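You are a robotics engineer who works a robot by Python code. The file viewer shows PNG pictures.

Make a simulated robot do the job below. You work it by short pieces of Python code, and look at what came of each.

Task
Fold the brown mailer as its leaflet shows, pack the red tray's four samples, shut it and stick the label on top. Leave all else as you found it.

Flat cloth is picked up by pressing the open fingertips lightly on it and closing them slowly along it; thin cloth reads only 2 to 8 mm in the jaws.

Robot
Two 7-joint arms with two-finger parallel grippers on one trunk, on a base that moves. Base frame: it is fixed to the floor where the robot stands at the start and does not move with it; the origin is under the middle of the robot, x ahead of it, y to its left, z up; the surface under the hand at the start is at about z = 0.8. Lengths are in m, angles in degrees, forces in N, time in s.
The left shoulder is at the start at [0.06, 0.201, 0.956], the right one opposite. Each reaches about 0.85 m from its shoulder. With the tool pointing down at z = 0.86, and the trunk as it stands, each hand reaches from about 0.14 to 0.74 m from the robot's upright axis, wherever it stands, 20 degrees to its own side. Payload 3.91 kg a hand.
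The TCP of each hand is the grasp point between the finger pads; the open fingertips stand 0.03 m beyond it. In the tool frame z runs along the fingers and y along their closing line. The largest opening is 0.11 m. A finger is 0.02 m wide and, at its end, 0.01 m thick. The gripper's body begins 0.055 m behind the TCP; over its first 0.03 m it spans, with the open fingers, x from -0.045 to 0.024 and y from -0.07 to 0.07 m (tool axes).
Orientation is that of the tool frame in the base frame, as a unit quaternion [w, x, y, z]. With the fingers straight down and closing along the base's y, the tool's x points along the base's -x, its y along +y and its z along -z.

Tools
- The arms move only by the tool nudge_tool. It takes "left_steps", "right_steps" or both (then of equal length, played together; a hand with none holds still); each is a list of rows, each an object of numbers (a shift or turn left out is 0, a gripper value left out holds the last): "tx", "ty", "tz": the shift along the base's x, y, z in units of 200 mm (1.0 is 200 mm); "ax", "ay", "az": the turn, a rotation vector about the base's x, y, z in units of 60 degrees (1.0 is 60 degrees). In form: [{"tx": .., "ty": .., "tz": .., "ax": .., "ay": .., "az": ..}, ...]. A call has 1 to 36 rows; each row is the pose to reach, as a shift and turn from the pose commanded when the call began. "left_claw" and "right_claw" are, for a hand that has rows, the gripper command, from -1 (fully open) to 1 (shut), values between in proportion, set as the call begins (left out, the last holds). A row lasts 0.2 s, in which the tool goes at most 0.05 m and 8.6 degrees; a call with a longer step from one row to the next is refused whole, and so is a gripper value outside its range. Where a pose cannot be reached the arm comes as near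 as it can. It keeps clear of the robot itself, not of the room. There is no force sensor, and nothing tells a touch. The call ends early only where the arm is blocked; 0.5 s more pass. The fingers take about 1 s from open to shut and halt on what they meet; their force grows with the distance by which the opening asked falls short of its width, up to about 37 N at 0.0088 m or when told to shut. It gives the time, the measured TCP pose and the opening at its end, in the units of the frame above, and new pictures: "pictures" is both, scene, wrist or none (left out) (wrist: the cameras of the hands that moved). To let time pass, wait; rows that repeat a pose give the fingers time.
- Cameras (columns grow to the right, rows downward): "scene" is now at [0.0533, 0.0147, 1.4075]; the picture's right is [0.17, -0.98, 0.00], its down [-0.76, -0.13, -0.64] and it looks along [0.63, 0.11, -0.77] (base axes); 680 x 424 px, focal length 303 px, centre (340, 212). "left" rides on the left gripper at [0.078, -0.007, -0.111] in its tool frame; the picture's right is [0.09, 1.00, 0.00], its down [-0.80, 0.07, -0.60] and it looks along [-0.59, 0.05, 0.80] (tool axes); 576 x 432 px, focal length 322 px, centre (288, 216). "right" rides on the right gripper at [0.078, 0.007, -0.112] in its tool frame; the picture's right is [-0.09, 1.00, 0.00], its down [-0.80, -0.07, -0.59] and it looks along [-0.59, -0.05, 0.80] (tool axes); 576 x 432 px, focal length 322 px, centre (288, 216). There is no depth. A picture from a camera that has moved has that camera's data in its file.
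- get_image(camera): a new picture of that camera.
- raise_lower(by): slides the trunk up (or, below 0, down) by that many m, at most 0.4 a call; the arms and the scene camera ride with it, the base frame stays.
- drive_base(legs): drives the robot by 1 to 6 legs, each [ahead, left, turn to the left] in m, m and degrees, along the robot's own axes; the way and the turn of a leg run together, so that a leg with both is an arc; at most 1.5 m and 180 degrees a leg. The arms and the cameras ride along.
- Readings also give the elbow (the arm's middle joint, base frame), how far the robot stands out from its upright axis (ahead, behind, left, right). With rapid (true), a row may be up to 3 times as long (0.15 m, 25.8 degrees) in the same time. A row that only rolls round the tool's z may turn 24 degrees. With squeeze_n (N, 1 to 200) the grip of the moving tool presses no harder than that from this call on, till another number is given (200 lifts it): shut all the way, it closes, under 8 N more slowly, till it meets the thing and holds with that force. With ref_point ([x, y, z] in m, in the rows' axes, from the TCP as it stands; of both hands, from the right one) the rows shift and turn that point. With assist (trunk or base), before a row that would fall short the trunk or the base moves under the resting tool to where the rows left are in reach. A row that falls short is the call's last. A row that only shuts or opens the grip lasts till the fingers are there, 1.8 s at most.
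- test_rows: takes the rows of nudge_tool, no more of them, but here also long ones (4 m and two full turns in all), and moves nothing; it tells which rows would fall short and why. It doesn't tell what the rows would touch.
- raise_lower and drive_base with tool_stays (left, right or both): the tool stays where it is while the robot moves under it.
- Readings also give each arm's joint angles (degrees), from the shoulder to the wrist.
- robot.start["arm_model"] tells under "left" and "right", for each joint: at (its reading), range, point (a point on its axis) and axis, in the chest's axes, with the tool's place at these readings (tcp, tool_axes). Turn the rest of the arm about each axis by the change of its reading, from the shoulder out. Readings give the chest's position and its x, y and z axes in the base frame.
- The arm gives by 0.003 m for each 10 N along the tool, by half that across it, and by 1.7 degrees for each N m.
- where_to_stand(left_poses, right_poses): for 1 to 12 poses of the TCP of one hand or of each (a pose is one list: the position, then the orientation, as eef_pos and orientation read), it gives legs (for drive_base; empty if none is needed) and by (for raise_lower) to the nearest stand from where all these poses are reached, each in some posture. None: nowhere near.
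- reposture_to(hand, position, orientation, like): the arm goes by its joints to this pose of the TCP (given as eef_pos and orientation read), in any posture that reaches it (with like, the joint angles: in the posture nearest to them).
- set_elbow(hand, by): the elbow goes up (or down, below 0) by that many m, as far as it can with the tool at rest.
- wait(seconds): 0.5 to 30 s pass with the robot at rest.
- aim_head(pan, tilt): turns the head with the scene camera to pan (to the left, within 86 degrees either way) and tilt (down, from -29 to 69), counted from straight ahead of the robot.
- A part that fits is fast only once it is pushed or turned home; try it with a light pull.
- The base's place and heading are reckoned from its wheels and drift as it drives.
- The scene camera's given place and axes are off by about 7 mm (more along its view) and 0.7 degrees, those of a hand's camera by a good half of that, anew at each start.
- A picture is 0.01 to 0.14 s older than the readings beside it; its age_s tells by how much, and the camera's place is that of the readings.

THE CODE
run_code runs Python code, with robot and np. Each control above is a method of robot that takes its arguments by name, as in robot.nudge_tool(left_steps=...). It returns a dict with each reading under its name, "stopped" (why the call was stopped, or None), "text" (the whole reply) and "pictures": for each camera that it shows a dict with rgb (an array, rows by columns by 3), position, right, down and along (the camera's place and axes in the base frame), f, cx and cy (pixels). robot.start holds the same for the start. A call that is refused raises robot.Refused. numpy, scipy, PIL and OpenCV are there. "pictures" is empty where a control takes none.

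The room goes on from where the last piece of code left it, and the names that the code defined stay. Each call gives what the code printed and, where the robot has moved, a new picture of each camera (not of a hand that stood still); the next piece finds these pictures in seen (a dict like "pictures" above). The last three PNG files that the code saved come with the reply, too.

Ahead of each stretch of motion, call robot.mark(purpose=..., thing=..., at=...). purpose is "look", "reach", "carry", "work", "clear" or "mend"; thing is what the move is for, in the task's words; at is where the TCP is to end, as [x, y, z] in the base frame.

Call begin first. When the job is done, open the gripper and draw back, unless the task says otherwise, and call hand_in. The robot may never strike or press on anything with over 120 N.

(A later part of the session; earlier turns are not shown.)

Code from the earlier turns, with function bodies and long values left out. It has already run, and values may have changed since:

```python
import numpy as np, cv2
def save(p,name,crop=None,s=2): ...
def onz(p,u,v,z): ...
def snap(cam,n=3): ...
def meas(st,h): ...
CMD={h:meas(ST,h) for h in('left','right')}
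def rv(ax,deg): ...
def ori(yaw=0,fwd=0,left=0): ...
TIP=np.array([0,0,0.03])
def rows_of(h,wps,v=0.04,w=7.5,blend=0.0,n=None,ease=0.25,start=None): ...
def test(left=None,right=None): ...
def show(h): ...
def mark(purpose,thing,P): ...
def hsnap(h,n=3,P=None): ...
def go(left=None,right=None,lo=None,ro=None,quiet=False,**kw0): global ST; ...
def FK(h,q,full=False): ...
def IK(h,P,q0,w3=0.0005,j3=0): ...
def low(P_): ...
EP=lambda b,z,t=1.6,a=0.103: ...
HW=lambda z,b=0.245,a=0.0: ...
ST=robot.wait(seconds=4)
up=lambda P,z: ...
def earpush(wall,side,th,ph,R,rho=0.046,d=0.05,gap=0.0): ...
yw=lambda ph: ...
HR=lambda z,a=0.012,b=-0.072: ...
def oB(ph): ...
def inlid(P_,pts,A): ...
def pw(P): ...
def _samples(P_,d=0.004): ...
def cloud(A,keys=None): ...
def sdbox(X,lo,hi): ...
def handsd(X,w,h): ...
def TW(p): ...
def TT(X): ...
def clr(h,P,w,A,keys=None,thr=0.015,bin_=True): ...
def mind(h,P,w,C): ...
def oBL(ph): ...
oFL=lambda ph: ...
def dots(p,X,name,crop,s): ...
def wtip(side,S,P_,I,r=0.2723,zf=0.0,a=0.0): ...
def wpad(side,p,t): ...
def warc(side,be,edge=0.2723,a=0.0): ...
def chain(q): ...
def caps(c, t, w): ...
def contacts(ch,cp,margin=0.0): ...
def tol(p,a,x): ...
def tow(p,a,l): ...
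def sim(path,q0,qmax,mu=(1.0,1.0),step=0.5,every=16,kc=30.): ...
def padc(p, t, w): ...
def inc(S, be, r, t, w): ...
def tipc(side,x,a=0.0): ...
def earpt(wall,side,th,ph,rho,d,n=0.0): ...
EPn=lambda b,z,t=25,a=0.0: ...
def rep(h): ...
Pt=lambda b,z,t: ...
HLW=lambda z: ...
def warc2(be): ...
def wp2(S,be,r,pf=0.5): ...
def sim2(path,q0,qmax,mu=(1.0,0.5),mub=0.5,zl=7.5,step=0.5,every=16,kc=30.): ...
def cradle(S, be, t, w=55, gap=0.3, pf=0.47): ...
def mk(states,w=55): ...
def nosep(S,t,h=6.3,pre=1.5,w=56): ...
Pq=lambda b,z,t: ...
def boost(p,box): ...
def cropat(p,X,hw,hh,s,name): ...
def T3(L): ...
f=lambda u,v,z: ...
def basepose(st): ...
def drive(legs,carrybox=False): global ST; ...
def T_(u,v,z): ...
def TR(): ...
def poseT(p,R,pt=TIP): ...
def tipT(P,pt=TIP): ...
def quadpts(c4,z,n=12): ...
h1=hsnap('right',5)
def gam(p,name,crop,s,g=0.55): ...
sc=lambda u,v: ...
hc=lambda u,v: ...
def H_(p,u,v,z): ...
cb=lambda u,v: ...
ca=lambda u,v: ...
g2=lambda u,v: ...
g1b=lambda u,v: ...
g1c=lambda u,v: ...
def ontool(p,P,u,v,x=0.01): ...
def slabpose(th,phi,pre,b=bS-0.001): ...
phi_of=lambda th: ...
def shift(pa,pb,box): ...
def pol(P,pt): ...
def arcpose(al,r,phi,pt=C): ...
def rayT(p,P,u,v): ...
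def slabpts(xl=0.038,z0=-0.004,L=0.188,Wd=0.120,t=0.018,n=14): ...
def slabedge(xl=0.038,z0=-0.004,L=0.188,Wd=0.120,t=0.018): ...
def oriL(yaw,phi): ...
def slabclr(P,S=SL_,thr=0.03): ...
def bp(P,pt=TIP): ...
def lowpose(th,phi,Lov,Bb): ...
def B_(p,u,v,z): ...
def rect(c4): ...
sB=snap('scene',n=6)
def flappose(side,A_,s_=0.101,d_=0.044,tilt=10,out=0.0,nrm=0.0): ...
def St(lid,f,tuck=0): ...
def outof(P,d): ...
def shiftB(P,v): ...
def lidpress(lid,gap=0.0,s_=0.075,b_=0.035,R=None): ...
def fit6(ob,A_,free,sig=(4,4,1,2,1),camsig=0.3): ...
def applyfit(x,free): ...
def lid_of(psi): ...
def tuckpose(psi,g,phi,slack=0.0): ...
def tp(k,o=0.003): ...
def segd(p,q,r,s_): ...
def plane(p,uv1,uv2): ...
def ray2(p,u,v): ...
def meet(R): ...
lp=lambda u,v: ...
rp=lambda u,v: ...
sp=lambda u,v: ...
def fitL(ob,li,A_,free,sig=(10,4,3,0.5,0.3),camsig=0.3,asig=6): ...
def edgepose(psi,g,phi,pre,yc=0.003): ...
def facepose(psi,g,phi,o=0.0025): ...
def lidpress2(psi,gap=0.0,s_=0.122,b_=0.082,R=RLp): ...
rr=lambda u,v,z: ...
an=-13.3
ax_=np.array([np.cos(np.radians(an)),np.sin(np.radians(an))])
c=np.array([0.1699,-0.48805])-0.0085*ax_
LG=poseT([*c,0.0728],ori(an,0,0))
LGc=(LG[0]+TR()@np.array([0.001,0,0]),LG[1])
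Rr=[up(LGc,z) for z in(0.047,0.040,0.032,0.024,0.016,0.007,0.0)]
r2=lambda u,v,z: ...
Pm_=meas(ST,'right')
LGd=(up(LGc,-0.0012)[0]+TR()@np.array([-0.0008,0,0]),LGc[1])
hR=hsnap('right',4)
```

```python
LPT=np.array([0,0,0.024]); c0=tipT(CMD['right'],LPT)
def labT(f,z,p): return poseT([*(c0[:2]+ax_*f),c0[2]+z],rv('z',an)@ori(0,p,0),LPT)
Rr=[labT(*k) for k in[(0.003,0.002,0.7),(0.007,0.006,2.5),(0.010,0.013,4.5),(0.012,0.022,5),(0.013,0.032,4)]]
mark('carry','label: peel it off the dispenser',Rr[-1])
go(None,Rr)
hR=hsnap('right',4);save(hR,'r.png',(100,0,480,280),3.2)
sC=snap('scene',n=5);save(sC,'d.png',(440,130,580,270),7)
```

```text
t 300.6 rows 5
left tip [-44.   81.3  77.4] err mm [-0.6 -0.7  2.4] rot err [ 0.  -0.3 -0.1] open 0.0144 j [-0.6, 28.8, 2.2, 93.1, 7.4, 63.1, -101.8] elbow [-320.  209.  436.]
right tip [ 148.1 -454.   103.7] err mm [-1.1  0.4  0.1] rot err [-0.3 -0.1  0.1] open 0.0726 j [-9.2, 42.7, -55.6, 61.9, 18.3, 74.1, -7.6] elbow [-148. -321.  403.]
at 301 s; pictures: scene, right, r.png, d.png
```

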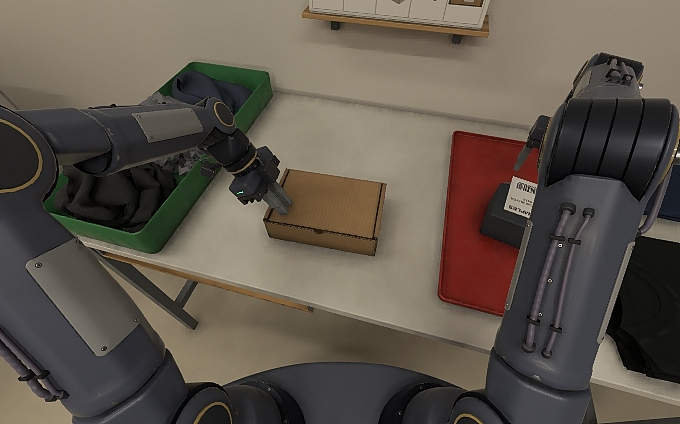

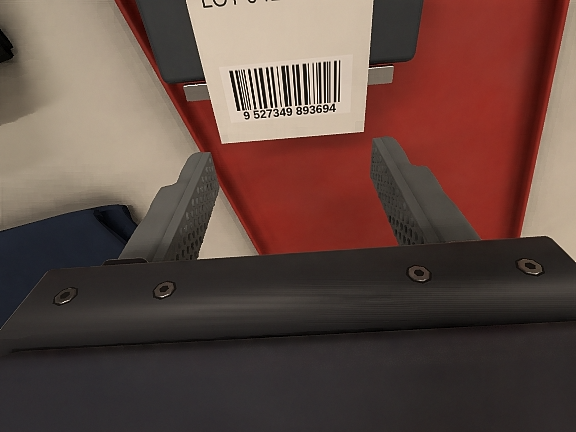

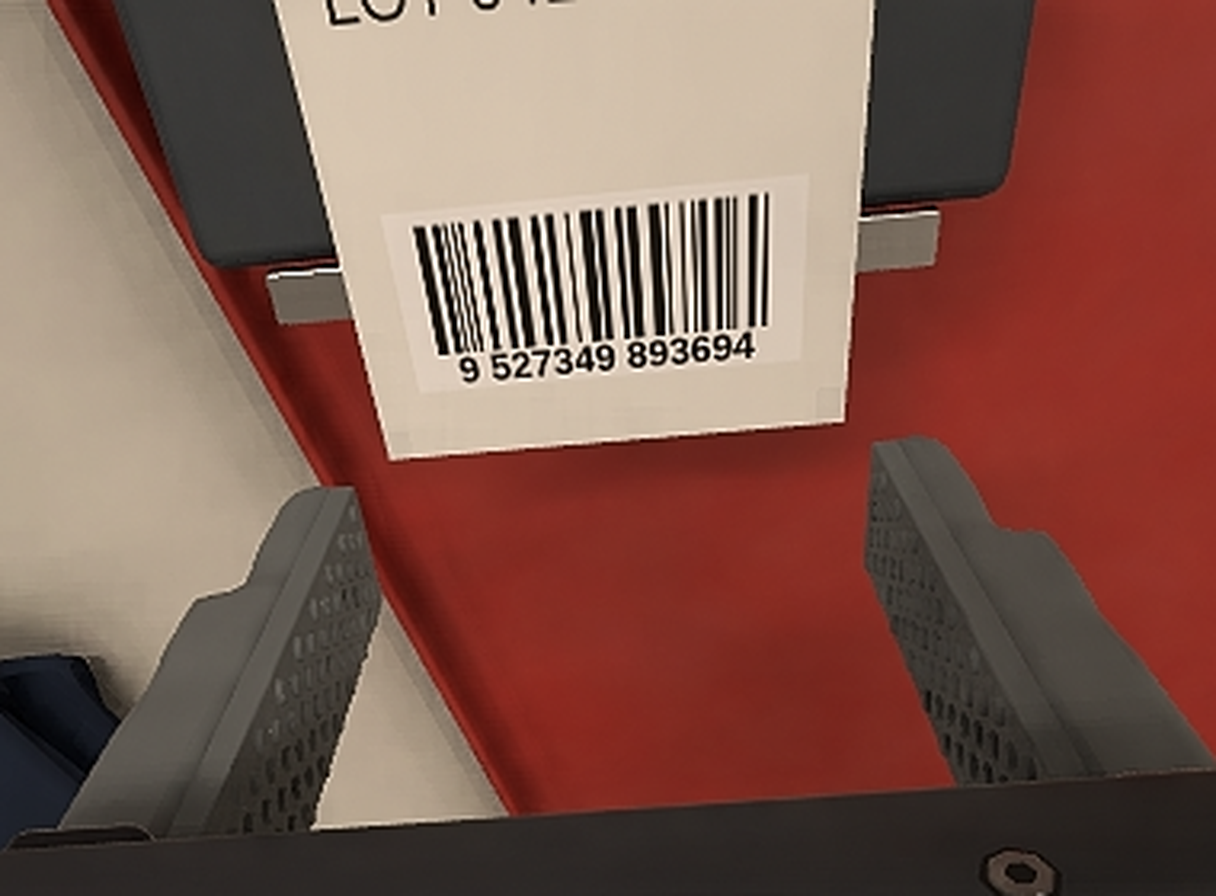

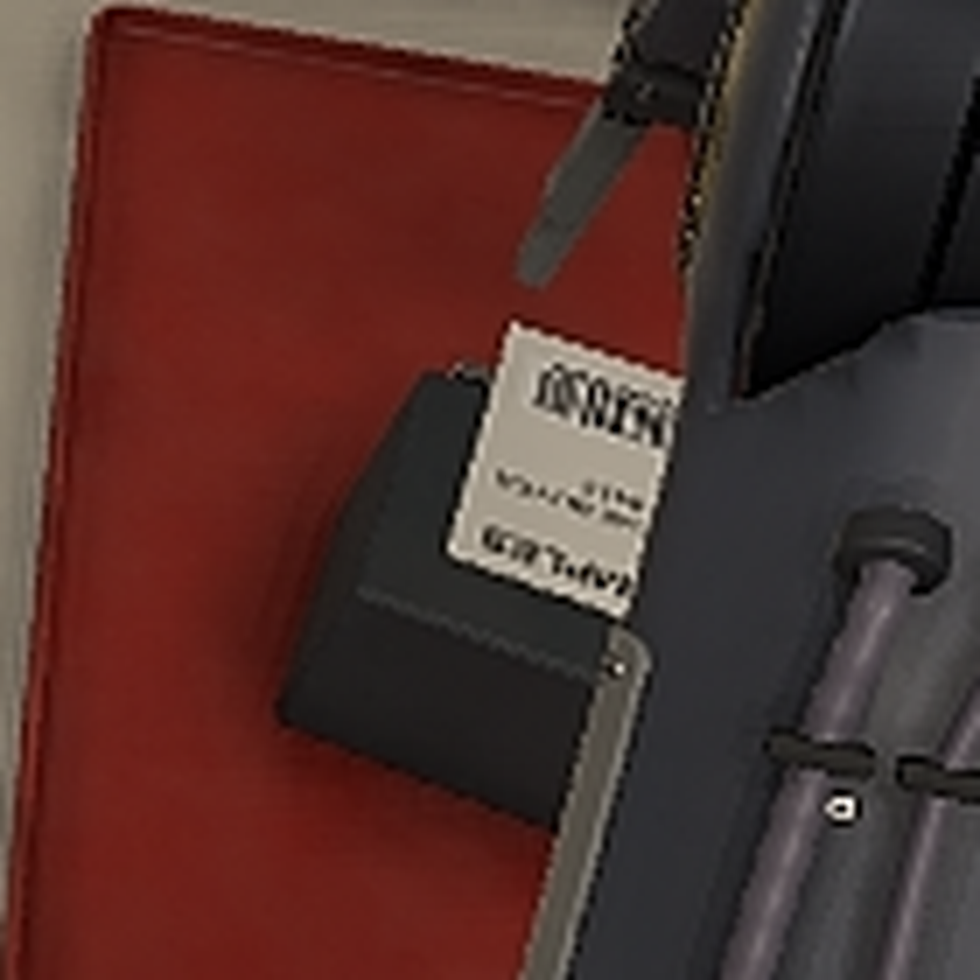

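```python
r2=lambda u,v,z:H_(hR,100+u/3.2,v/3.2,z)
for z in(0.073,0.076,0.079,0.085):
    fl,fr_=r2(844,422,z),r2(390,460,z);print(z,fl,fr_,np.linalg.norm(fl-fr_).round(1),'near',r2(874,5,z),r2(274,5,z),'bar',r2(936,265,z),r2(281,325,z),np.linalg.norm(r2(936,265,z)-r2(281,325,z)).round(1))
for box in[(480,215,510,245),(436,280,470,312),(448,128,480,150)]:
    try:
        d=shift(sB,sC,box);cx,cy=(box[0]+box[2])/2,(box[1]+box[3])/2
        print(box,d,H_(sC,cx+d[0],cy+d[1],0.01)-H_(sB,cx,cy,0.01))
    except Exception as e: print(box,'fail')
save(sB,'a.png',(470,165,560,260),10)
gam(h1,'b.png',(100,160,330,270),5,1.0)
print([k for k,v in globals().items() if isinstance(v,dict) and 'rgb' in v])
```

```text
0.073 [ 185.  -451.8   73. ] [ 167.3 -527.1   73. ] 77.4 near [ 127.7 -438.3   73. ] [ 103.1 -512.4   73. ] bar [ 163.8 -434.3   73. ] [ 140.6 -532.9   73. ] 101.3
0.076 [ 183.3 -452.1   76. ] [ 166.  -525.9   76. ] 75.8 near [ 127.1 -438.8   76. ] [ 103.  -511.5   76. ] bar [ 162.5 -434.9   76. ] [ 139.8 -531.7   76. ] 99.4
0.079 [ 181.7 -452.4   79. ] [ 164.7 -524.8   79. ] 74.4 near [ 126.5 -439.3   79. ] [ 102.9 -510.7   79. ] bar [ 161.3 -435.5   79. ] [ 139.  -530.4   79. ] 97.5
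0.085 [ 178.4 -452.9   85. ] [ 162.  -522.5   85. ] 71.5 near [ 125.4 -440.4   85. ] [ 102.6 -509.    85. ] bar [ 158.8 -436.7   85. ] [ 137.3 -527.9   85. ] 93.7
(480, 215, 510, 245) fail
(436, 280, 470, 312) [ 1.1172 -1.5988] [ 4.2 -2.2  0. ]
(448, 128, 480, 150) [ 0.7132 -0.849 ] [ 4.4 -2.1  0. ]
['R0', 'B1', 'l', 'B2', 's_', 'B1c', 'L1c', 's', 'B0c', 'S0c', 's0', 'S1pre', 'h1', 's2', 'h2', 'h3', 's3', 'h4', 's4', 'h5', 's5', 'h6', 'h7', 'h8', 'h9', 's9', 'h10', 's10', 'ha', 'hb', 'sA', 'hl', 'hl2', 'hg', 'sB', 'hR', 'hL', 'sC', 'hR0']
at 301 s; pictures: a.png, b.png
```

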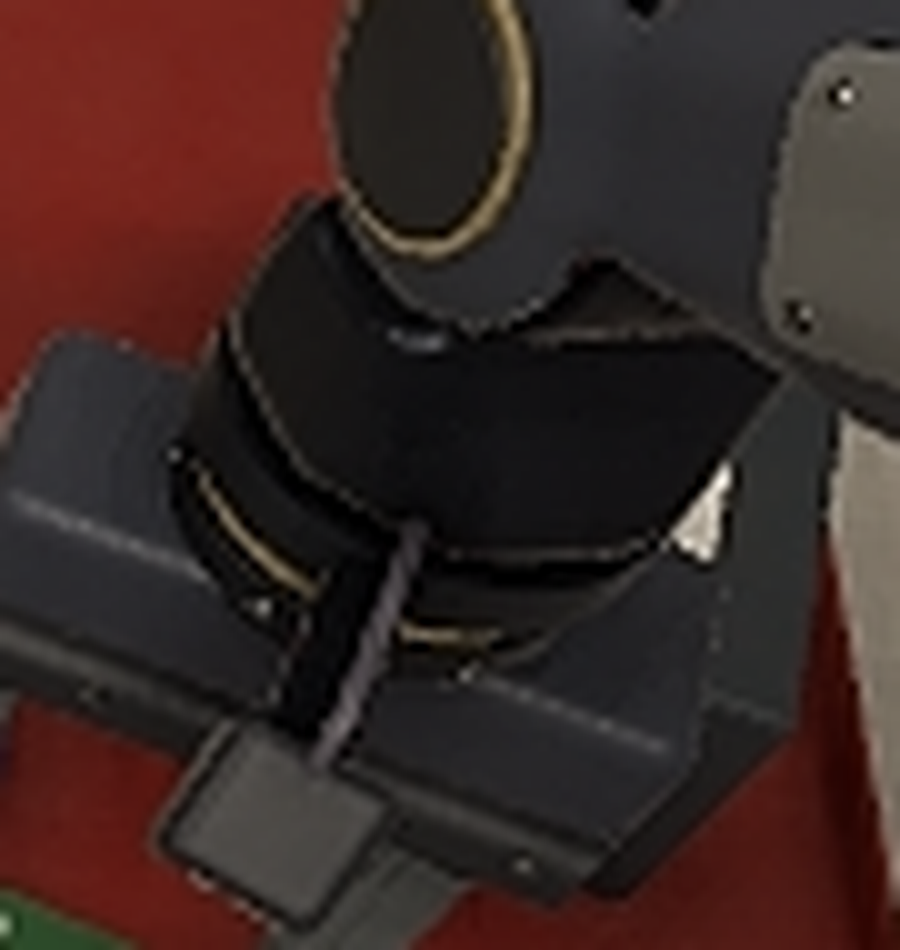

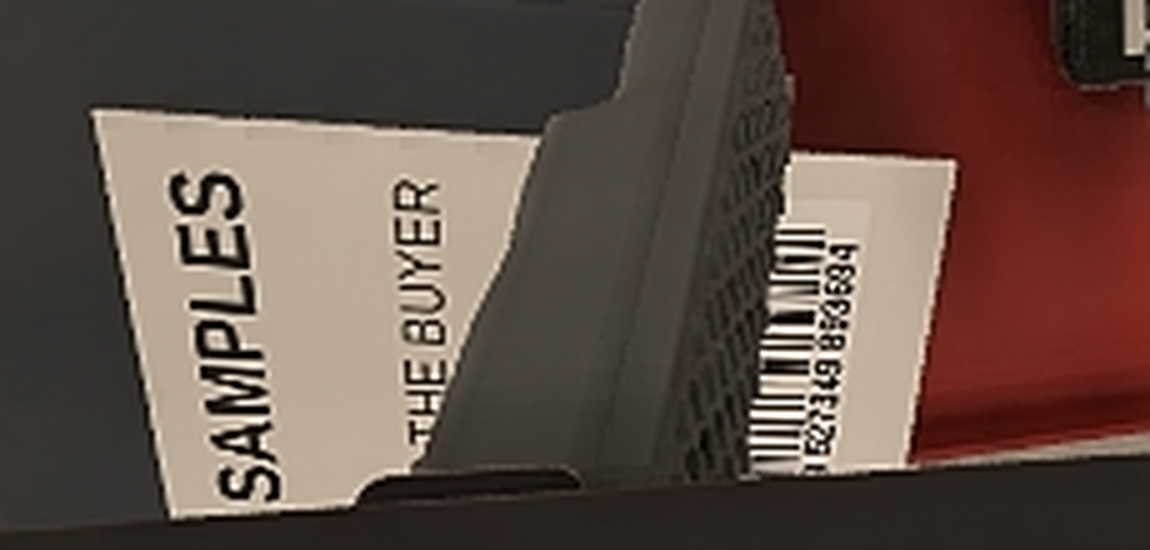

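```python
cF=np.array([0.1748,-0.4891]); c=cF-0.0110*ax_
LG=poseT([*c,0.0645],ori(an,0,0))
Rr=[poseT([*(c+ax_*f),z],rv('z',an)@ori(0,p,0)) for f,z,p in[(0.008,0.101,3),(0.006,0.096,2),(0.003,0.087,1),(0.0015,0.076,0),(0.0005,0.068,0)]]+[LG]
mark('mend','label: grip its end again, deeper',LG)
go(None,Rr,ro=0.088,quiet=True)
print(tipT(meas(ST,'right')),c)
hA=hsnap('right',2);save(hA,'a.png',(100,0,480,280),2.6)
go(None,[LG],ro=0.066,quiet=True);print(ST['right_opening'],tipT(meas(ST,'right')))
hB=hsnap('right',3);save(hB,'b.png',(100,0,480,280),2.6)
LPT=np.array([0,0,0.0185]); c0=tipT(CMD['right'],LPT)
mark('carry','label: peel it off the dispenser',labT(-0.02,0.06,15))
go(None,[labT(-0.0002,0.0025,1.5),labT(-0.0006,0.005,3.5)])
hR=hsnap('right',3);save(hR,'r.png',(100,0,480,280),2.6)
```

```text
[ 0.1636 -0.4858  0.0629] [ 0.1641 -0.4866]
0.0752 [ 0.1634 -0.487   0.0634]
t 303.9 rows 2
left tip [-44.1  81.3  77.4] err mm [-0.7 -0.7  2.3] rot err [ 0.2 -0.3 -0.2] open 0.0143 j [-0.6, 28.9, 2.1, 93.1, 7.3, 63.0, -101.8] elbow [-319.  208.  437.]
right tip [ 136.6 -453.6   70.4] err mm [-2.1 -2.5  0.9] rot err [-0.   0.2 -0. ] open 0.0677 j [-9.6, 43.8, -55.9, 67.2, 19.5, 69.4, -9.0] elbow [-146. -315.  400.]
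at 304 s; pictures: scene, right, a.png, b.png, r.png
```

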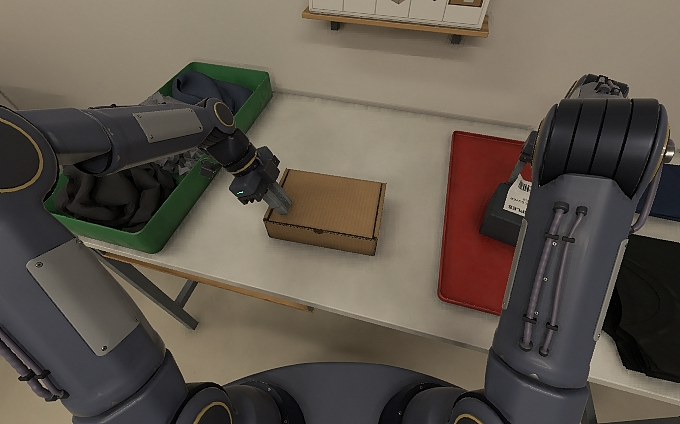

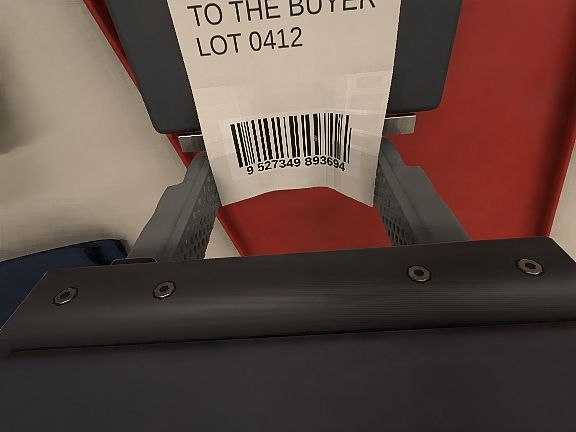

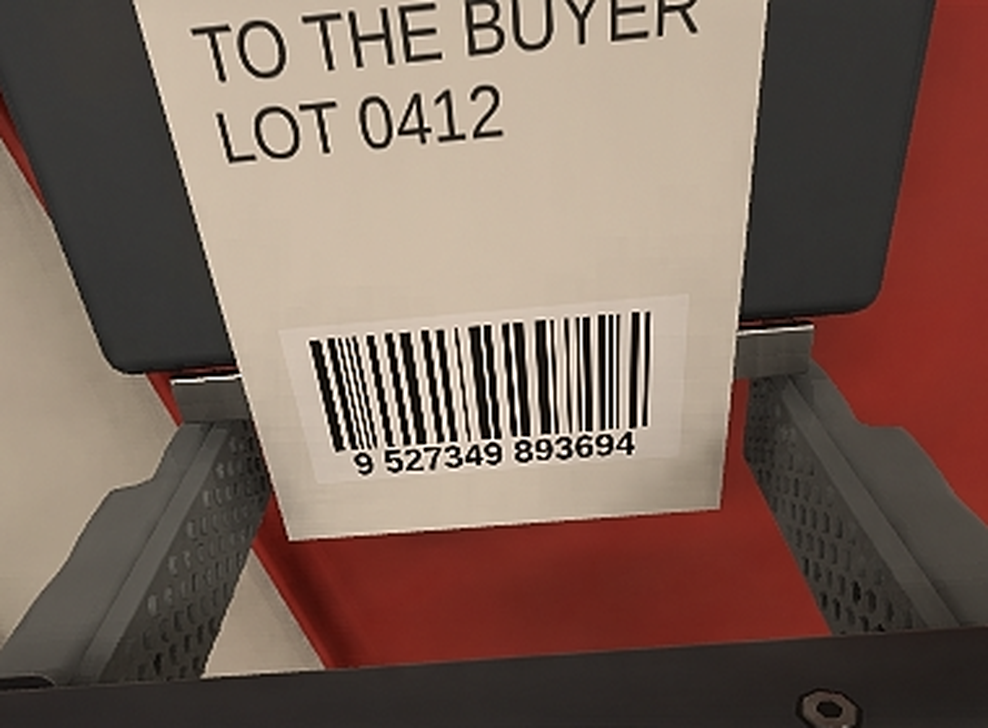

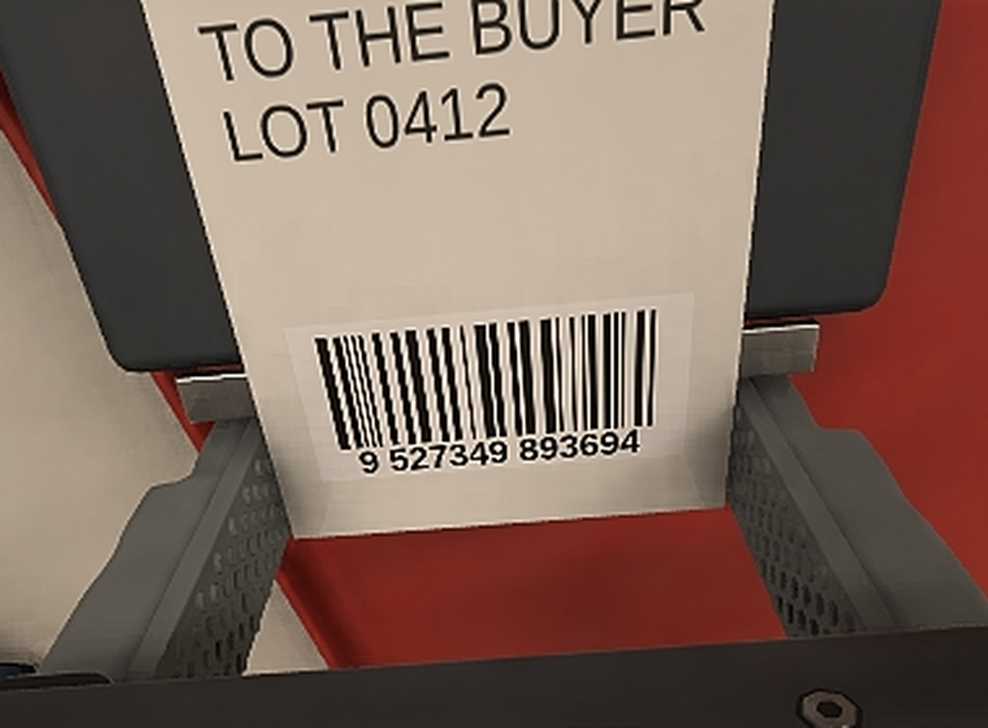

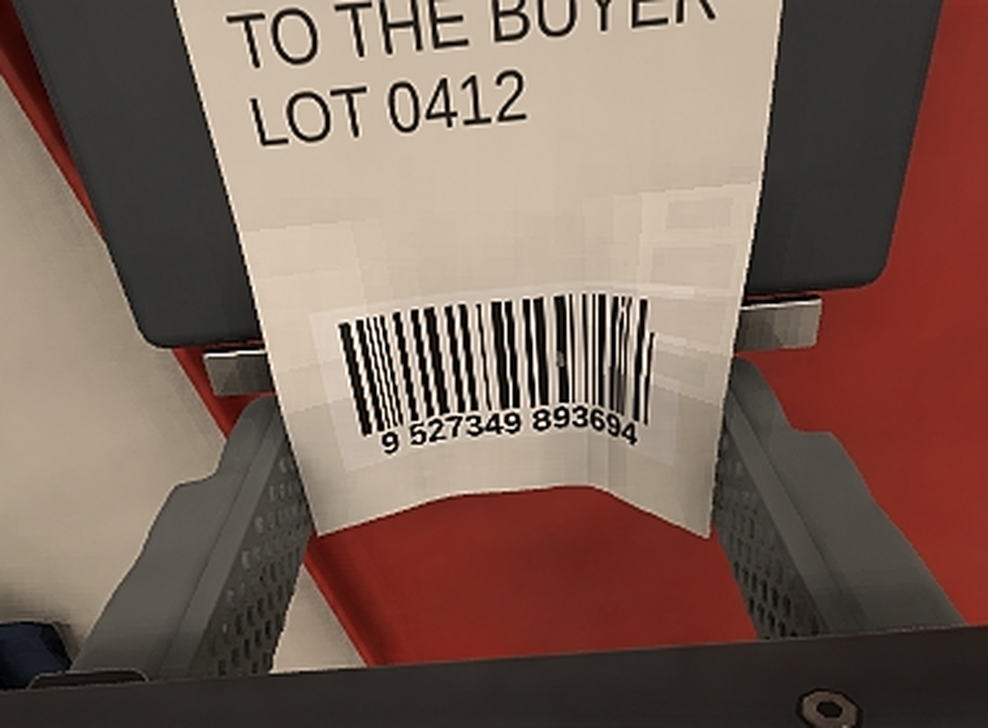

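```python
mark('mend','label: lay it back and let go',up(LG,0.03))
go(None,[labT(0.0005,0.002,1.5),labT(0.001,0.001,0.5),labT(0.002,0.004,0.5),labT(0.004,0.018,0),labT(0.004,0.032,0)],ro=0.086)
hR=hsnap('right',4);save(hR,'r.png',(100,0,480,280),3.2)
```

```text
t 305.3 rows 5
left tip [-44.1  81.2  77.4] err mm [-0.7 -0.8  2.4] rot err [ 0.  -0.3 -0.1] open 0.0143 j [-0.6, 28.8, 2.2, 93.2, 7.4, 63.0, -101.8] elbow [-321.  208.  435.]
right tip [ 142.1 -452.6   96.9] err mm [-0.3 -0.4  0.4] rot err [ 0.2 -0.1  0.1] open 0.0856 j [-6.8, 44.6, -54.7, 59.0, 19.2, 78.9, -8.1] elbow [-137. -321.  390.]
at 305 s; pictures: scene, right, r.png
```

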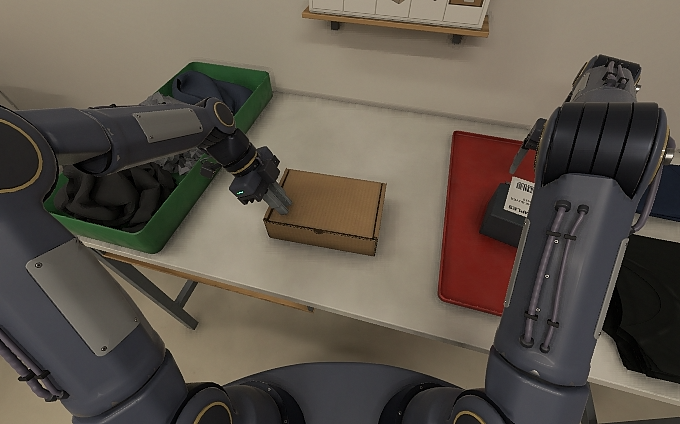

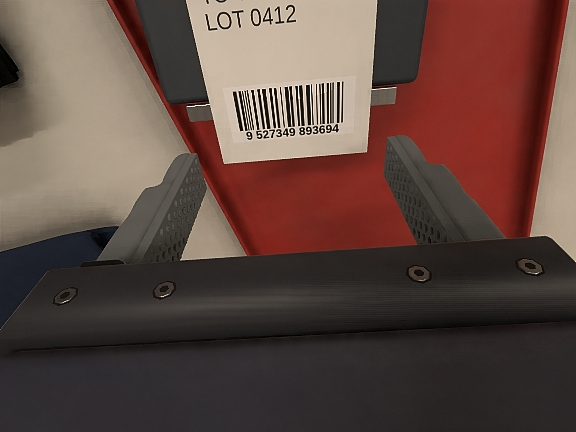

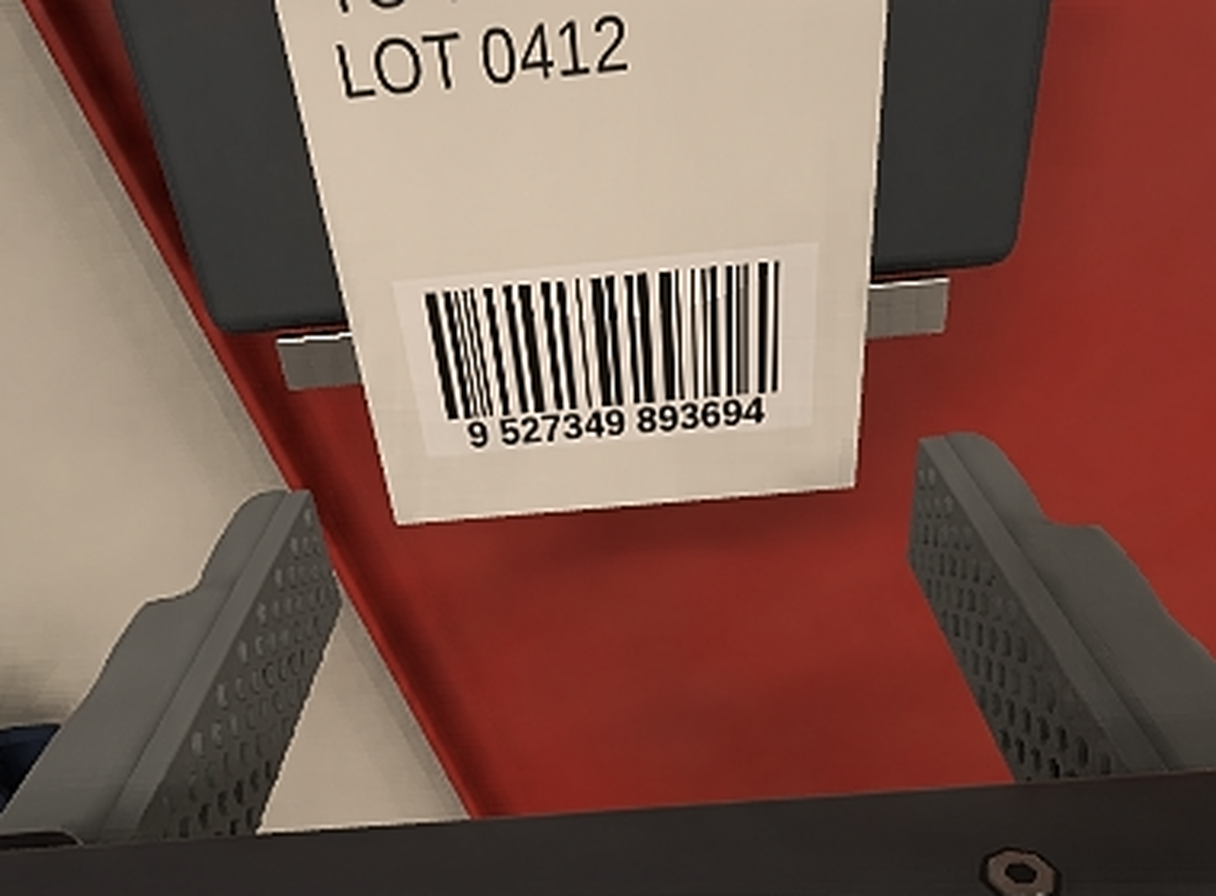

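```python
r2=lambda u,v,z:H_(hR,100+u/3.2,v/3.2,z)
zL=0.0757
fl,fr_=r2(854,486,zL),r2(398,525,zL);print(fl,fr_,np.linalg.norm(fl-fr_))
cF=(fl+fr_)[:2]/2000; an=np.degrees(np.arctan2(*(fl-fr_)[[1,0]]))-90; print(cF,an)
an=-13.2;ax_=np.array([np.cos(np.radians(an)),np.sin(np.radians(an))]);lt_=np.array([-ax_[1],ax_[0]])
def LU(u,v,z): return np.r_[cF+ax_*u+lt_*v,z]
def toLU(p): q=p[:2]-cF*1000;return np.array([q@ax_,q@lt_]).round(1)
print('bar',toLU(r2(946,332,zL)),toLU(r2(289,391,zL)),'disp',toLU(r2(1016,262,zL)),toLU(r2(222,332,zL)))
DISP=TW(np.array([LU(u,v,z) for u in np.arange(-0.143,-0.0325,0.005) for v in np.linspace(-0.06,0.06,25) for z in(0.01,0.03,0.05,0.065,0.0755)]+[LU(u,v,z) for u in(-0.033,-0.029,-0.0245) for v in np.linspace(-0.05,0.05,21) for z in(0.068,0.0755)]))
def handsd2(X,w):
    o={};th=0.010+0.0045*(X[:,2]<0.003)
    q=np.c_[np.abs(X[:,0])-0.01,np.abs(np.abs(X[:,1])-w/2-th/2)-th/2,np.abs(X[:,2]+0.0125)-0.0425]
    o['fing']=np.linalg.norm(np.maximum(q,0),axis=1)+np.minimum(q.max(1),0)
    o['body']=sdbox(X,[-0.045,-0.056,-0.125],[0.025,0.056,-0.055]);return {k:round(v.min()*1000,1) for k,v in o.items()}
def sidepose(u,v,z,tau,roll=0,pt=TIP): return poseT(LU(u,v,z),rv('z',an)@ori(0,0,90-tau)@rv([0,0,1],roll),pt)
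tau=25; ov=0.020
HP=np.array([0,0,0.030+0.0253-ov])   # where the pinch plane meets the label's first long fold line
PG=sidepose(-0.0105,-0.0127,zL,tau,0,HP); PP=outof(PG,0.038)
Rr=rows_of('right',[sidepose(-0.003,-0.035,0.112,62),PP],v=0.035,w=7.5,blend=0.015)
test(None,Rr+[PG])
q=np.array(ST['right_joint angles'])
for P in Rr+[outof(PG,0.02),PG]:
    q=IK('right',P,q,j3=q[2])[0];X=(DISP-P[0])@P[1]
    LX=(TW(np.array([LU(u,v,zL) for u in np.linspace(-0.024,0,7) for v in np.linspace(-0.038,0.038,20)]))-P[0])@P[1]
    print(toLU(tipT(P)*1000),round(tipT(P)[2]*1000),q.round(),handsd2(X,0.034),'label',handsd2(LX,0.034)['fing'],handsd2(LX,0.086)['fing'])
print('wrist',tipT(PG,np.array([0,0,-0.205])),'elbow',TT(FK('right',q,True)[1][3]))
```

```text
[ 184.  -451.5   75.7] [ 166.7 -525.7   75.7] 76.19009121926557
[ 0.1754 -0.4886] -13.124257783545417
bar [-24.1  50.4] [-24.3 -50.1] disp [-33.3  59.5] [-34.  -57.6]
every row is in reach
[-6.9 -4.9] 98 [ -5.  44. -55.  58.  23.  80. -10.] {'fing': np.float64(22.3), 'body': np.float64(104.1)} label 20.8 22.0
[ -6.1 -11. ] 101 [ -2.  44. -55.  58.  28.  81. -14.] {'fing': np.float64(22.7), 'body': np.float64(102.4)} label 20.8 24.1
[ -5. -19.] 104 [  2.  43. -55.  57.  34.  84. -18.] {'fing': np.float64(23.5), 'body': np.float64(101.9)} label 22.4 28.2
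[ -3.9 -27.5] 108 [  7.  43. -55.  55.  42.  88. -22.] {'fing': np.float64(25.0), 'body': np.float64(103.1)} label 26.1 33.6
[ -3.4 -34.9] 111 [ 11.  44. -55.  54.  49.  92. -26.] {'fing': np.float64(26.1), 'body': np.float64(103.7)} label 29.1 37.3
[ -4.6 -37.9] 107 [ 15.  45. -55.  53.  56.  96. -29.] {'fing': np.float64(21.2), 'body': np.float64(97.9)} label 25.6 35.3
[ -6.  -40.8] 104 [ 19.  47. -55.  53.  63. 100. -32.] {'fing': np.float64(16.7), 'body': np.float64(92.6)} label 22.4 34.3
[ -7.4 -43.9] 100 [ 22.  49. -55.  52.  70. 104. -34.] {'fing': np.float64(13.4), 'body': np.float64(88.7)} label 20.5 34.6
[ -8.8 -47.2] 97 [ 26.  52. -55.  51.  77. 108. -35.] {'fing': np.float64(11.4), 'body': np.float64(86.5)} label 20.1 35.8
[ -9.8 -49.9] 95 [ 28.  54. -55.  50.  82. 112. -36.] {'fing': np.float64(10.5), 'body': np.float64(85.6)} label 20.6 37.1
[-10.5 -51.9] 94 [ 30.  55. -55.  50.  85. 114. -36.] {'fing': np.float64(10.4), 'body': np.float64(85.5)} label 21.3 38.2
[-10.5 -35.6] 86 [ 27.  55. -55.  52.  85. 112. -37.] {'fing': np.float64(4.0), 'body': np.float64(67.5)} label 6.7 32.4
[-10.5 -17.5] 78 [ 25.  56. -55.  55.  85. 110. -38.] {'fing': np.float64(4.0), 'body': np.float64(47.5)} label 6.3 32.3
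wrist [ 0.1125 -0.7106  0.1773] elbow [-0.0725 -0.4895  0.2964]
at 305 s; pictures: scene
```

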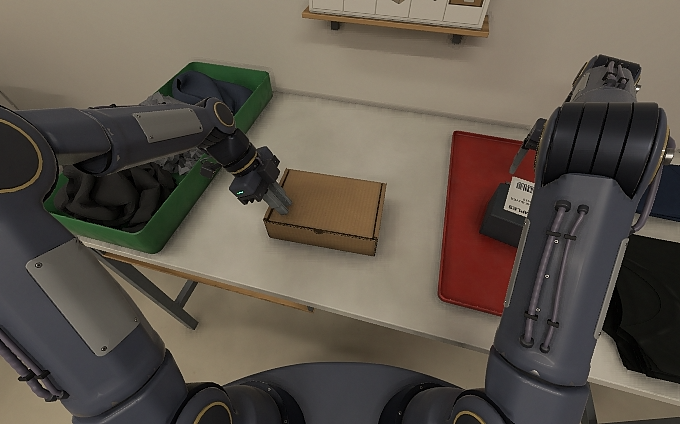

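```python
tau=27
PG=sidepose(-0.0105,-0.0127,zL,tau,0,HP); PP=outof(PG,0.030)
Rr=rows_of('right',[sidepose(-0.003,-0.035,0.108,60),PP],v=0.035,w=7.8,blend=0.015)
mark('mend','label: come in from the side to pinch its corner',PG)
go(None,Rr,ro=0.036)
hR=hsnap('right',3)
dots(hR,TW(np.array([LU(u,v,zL) for u in(0,-0.0242) for v in np.linspace(-0.038,0.038,16)]+[LU(u,v,zL) for v in(-0.038,0.038) for u in np.linspace(-0.114,0,20)])),'r.png',(100,0,480,280),3.2)
```

```text
t 307.7 rows 10
left tip [-44.1  81.3  77.4] err mm [-0.7 -0.7  2.3] rot err [ 0.2 -0.3 -0.2] open 0.0144 j [-0.6, 28.9, 2.1, 93.2, 7.3, 62.9, -101.8] elbow [-320.  210.  440.]
right tip [ 125.5 -492.4   90.9] err mm [-1.3  0.7 -0.8] rot err [-0.  -0.3  0. ] open 0.0358 j [36.9, 47.4, -27.5, 52.4, 62.8, 101.6, -33.9] elbow [-139. -493.  321.]
at 308 s; pictures: scene, right, r.png
```

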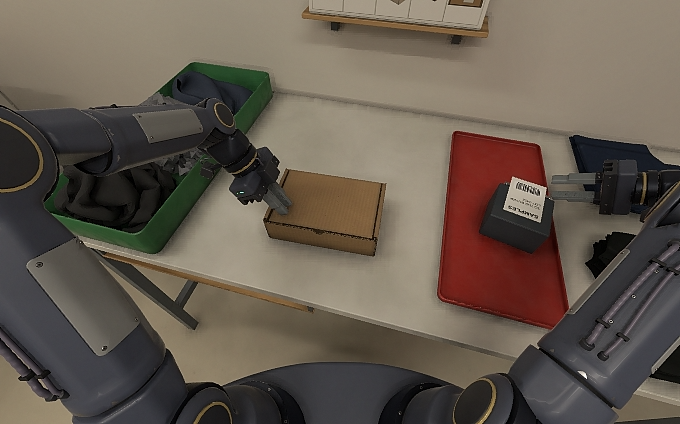

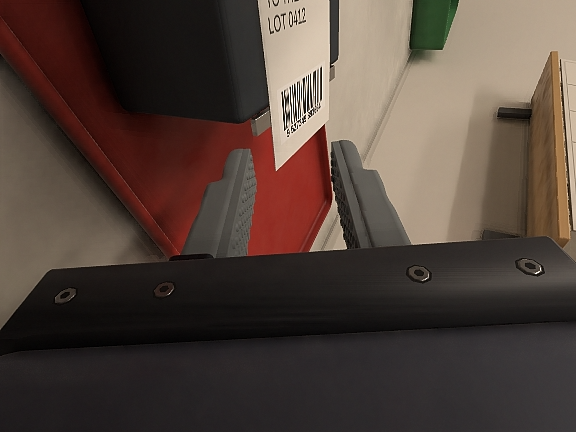

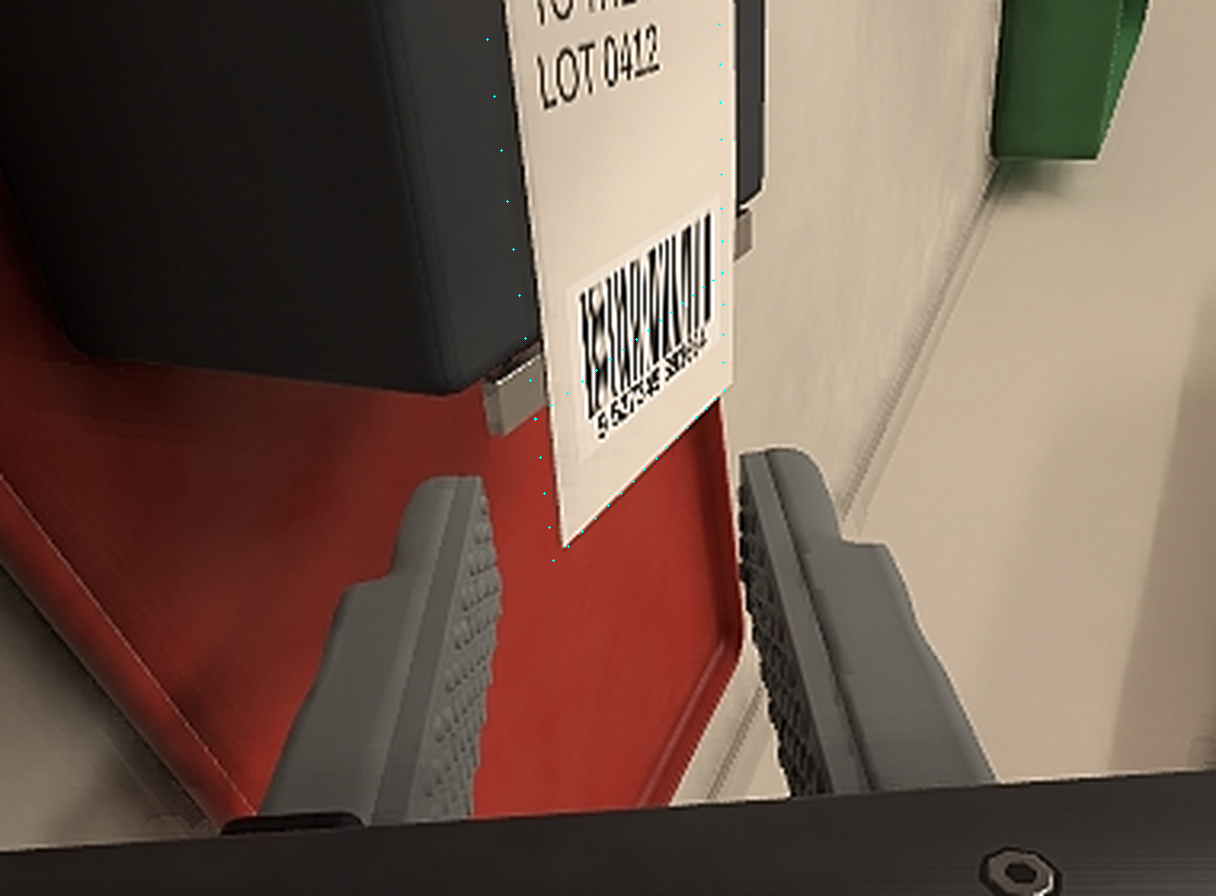

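```python
zL=0.0768
PG=sidepose(-0.0112,-0.0115,zL,tau,0,HP)
go(None,[outof(PG,0.021),outof(PG,0.009),PG],quiet=True)
hA=hsnap('right',1);save(hA,'a.png',(160,40,420,280),3)
PG2=sidepose(-0.0116,-0.0115,zL+0.002,tau,-7,HP);PG3=sidepose(-0.012,-0.0115,zL+0.004,tau,-13,HP)
go(None,[PG,PG2,PG3,PG3],ro=0.0)
hR=hsnap('right',3);save(hR,'r.png',(100,0,480,280),3.2)
```

```text
t 310.2 rows 4
left tip [-44.2  81.2  77.4] err mm [-0.8 -0.8  2.4] rot err [ 0.  -0.3 -0.2] open 0.0145 j [-0.6, 29.0, 2.1, 93.1, 7.4, 62.8, -101.9] elbow [-319.  208.  434.]
right tip [ 131.8 -466.2   87.3] err mm [-1.7 -0.3  4.1] rot err [ 0.9 -0.1 -1.4] open 0.0003 j [34.7, 45.8, -25.3, 58.2, 62.3, 96.5, -47.0] elbow [-142. -486.  331.]
at 310 s; pictures: scene, right, a.png, r.png
```

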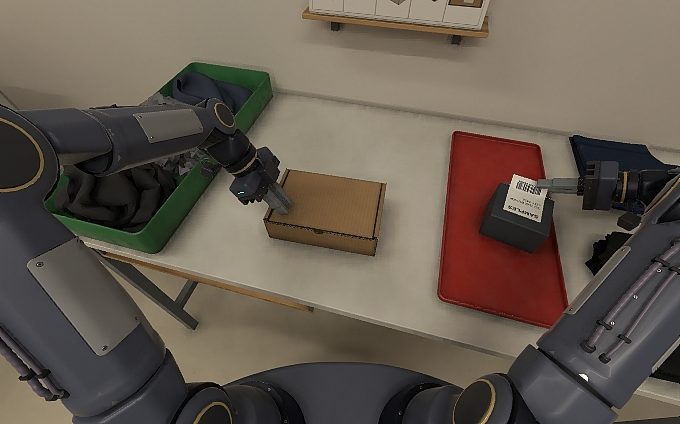

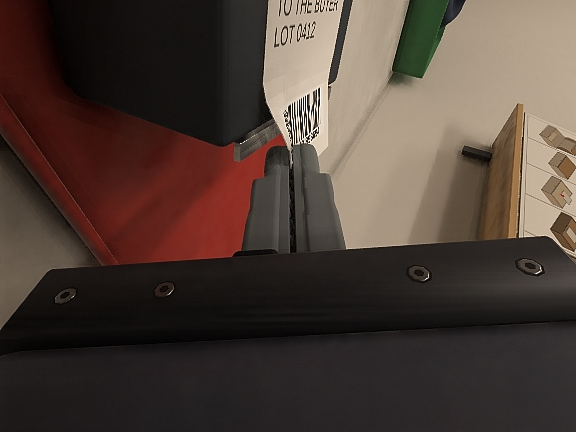

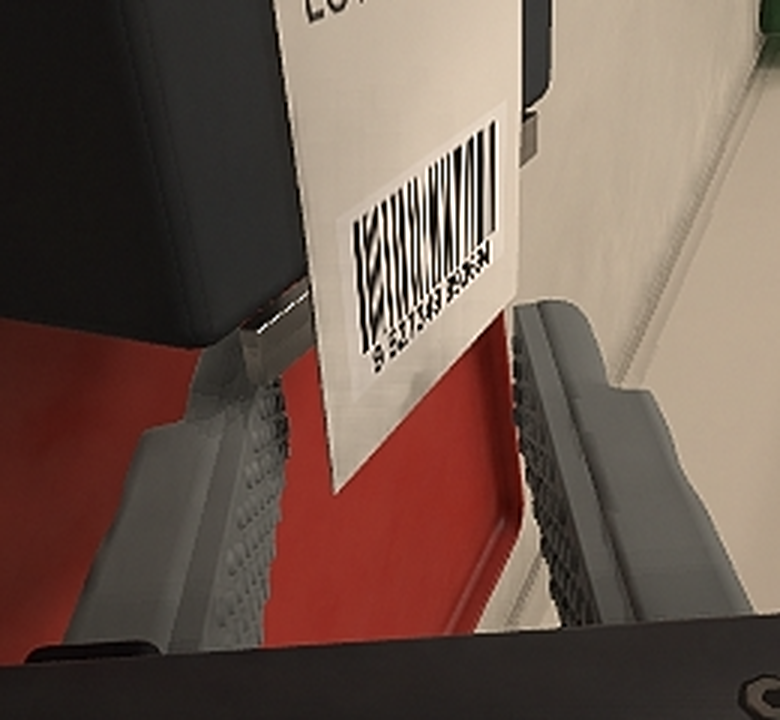

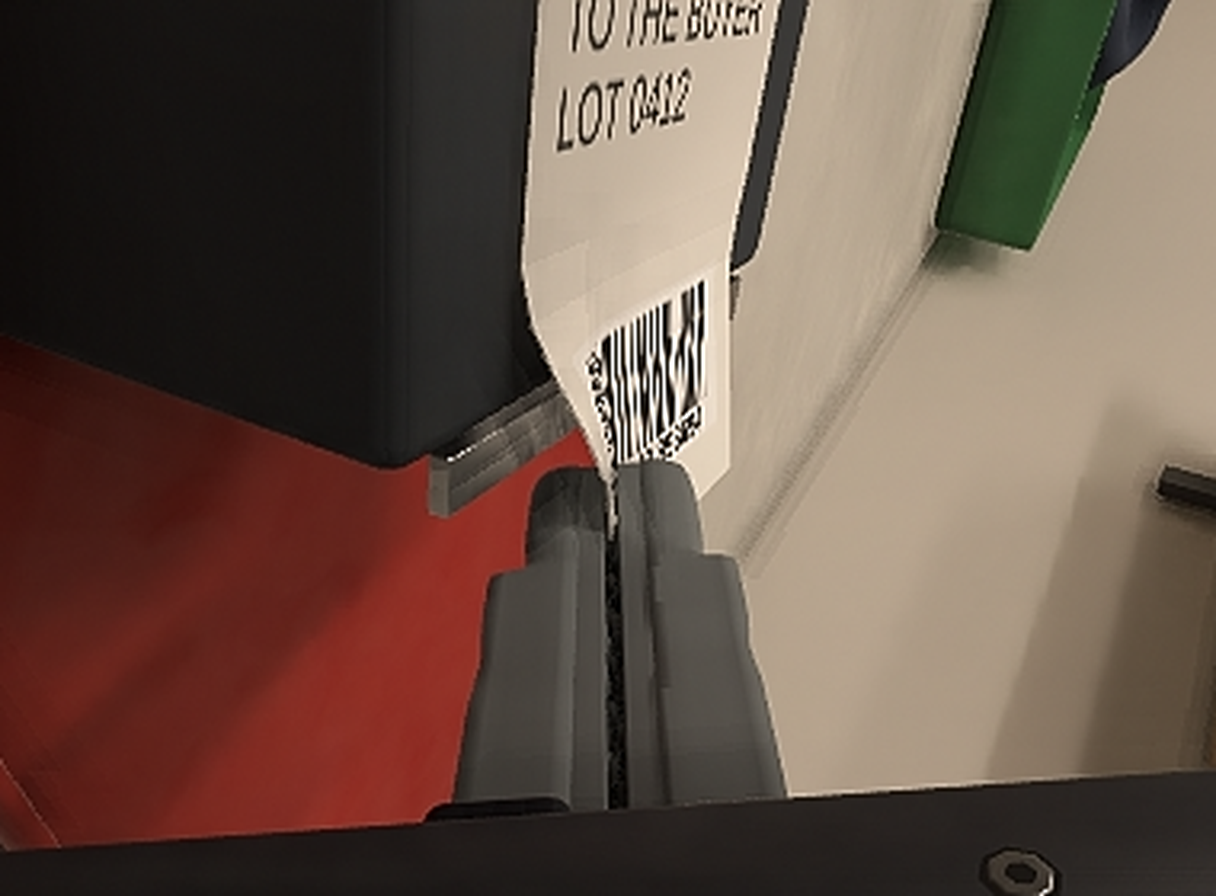

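```python
print(CMD)
p=hsnap('right',4); save(p,'r.png',None,2)
s=snap('scene'); save(s,'s.png',None,2)
```

```text
{'left': (array([0.5431, 0.1472, 0.9015]), array([[ 0.3067,  0.9377, -0.1631],
       [ 0.828 , -0.3473, -0.4402],
       [-0.4695, -0.    , -0.8829]])), 'right': (array([ 0.4976, -0.4625,  0.8968]), array([[-0.8379,  0.0883,  0.5387],
       [ 0.5078,  0.4884,  0.7097],
       [-0.2004,  0.8682, -0.454 ]]))}
at 310 s; pictures: r.png, s.png
```

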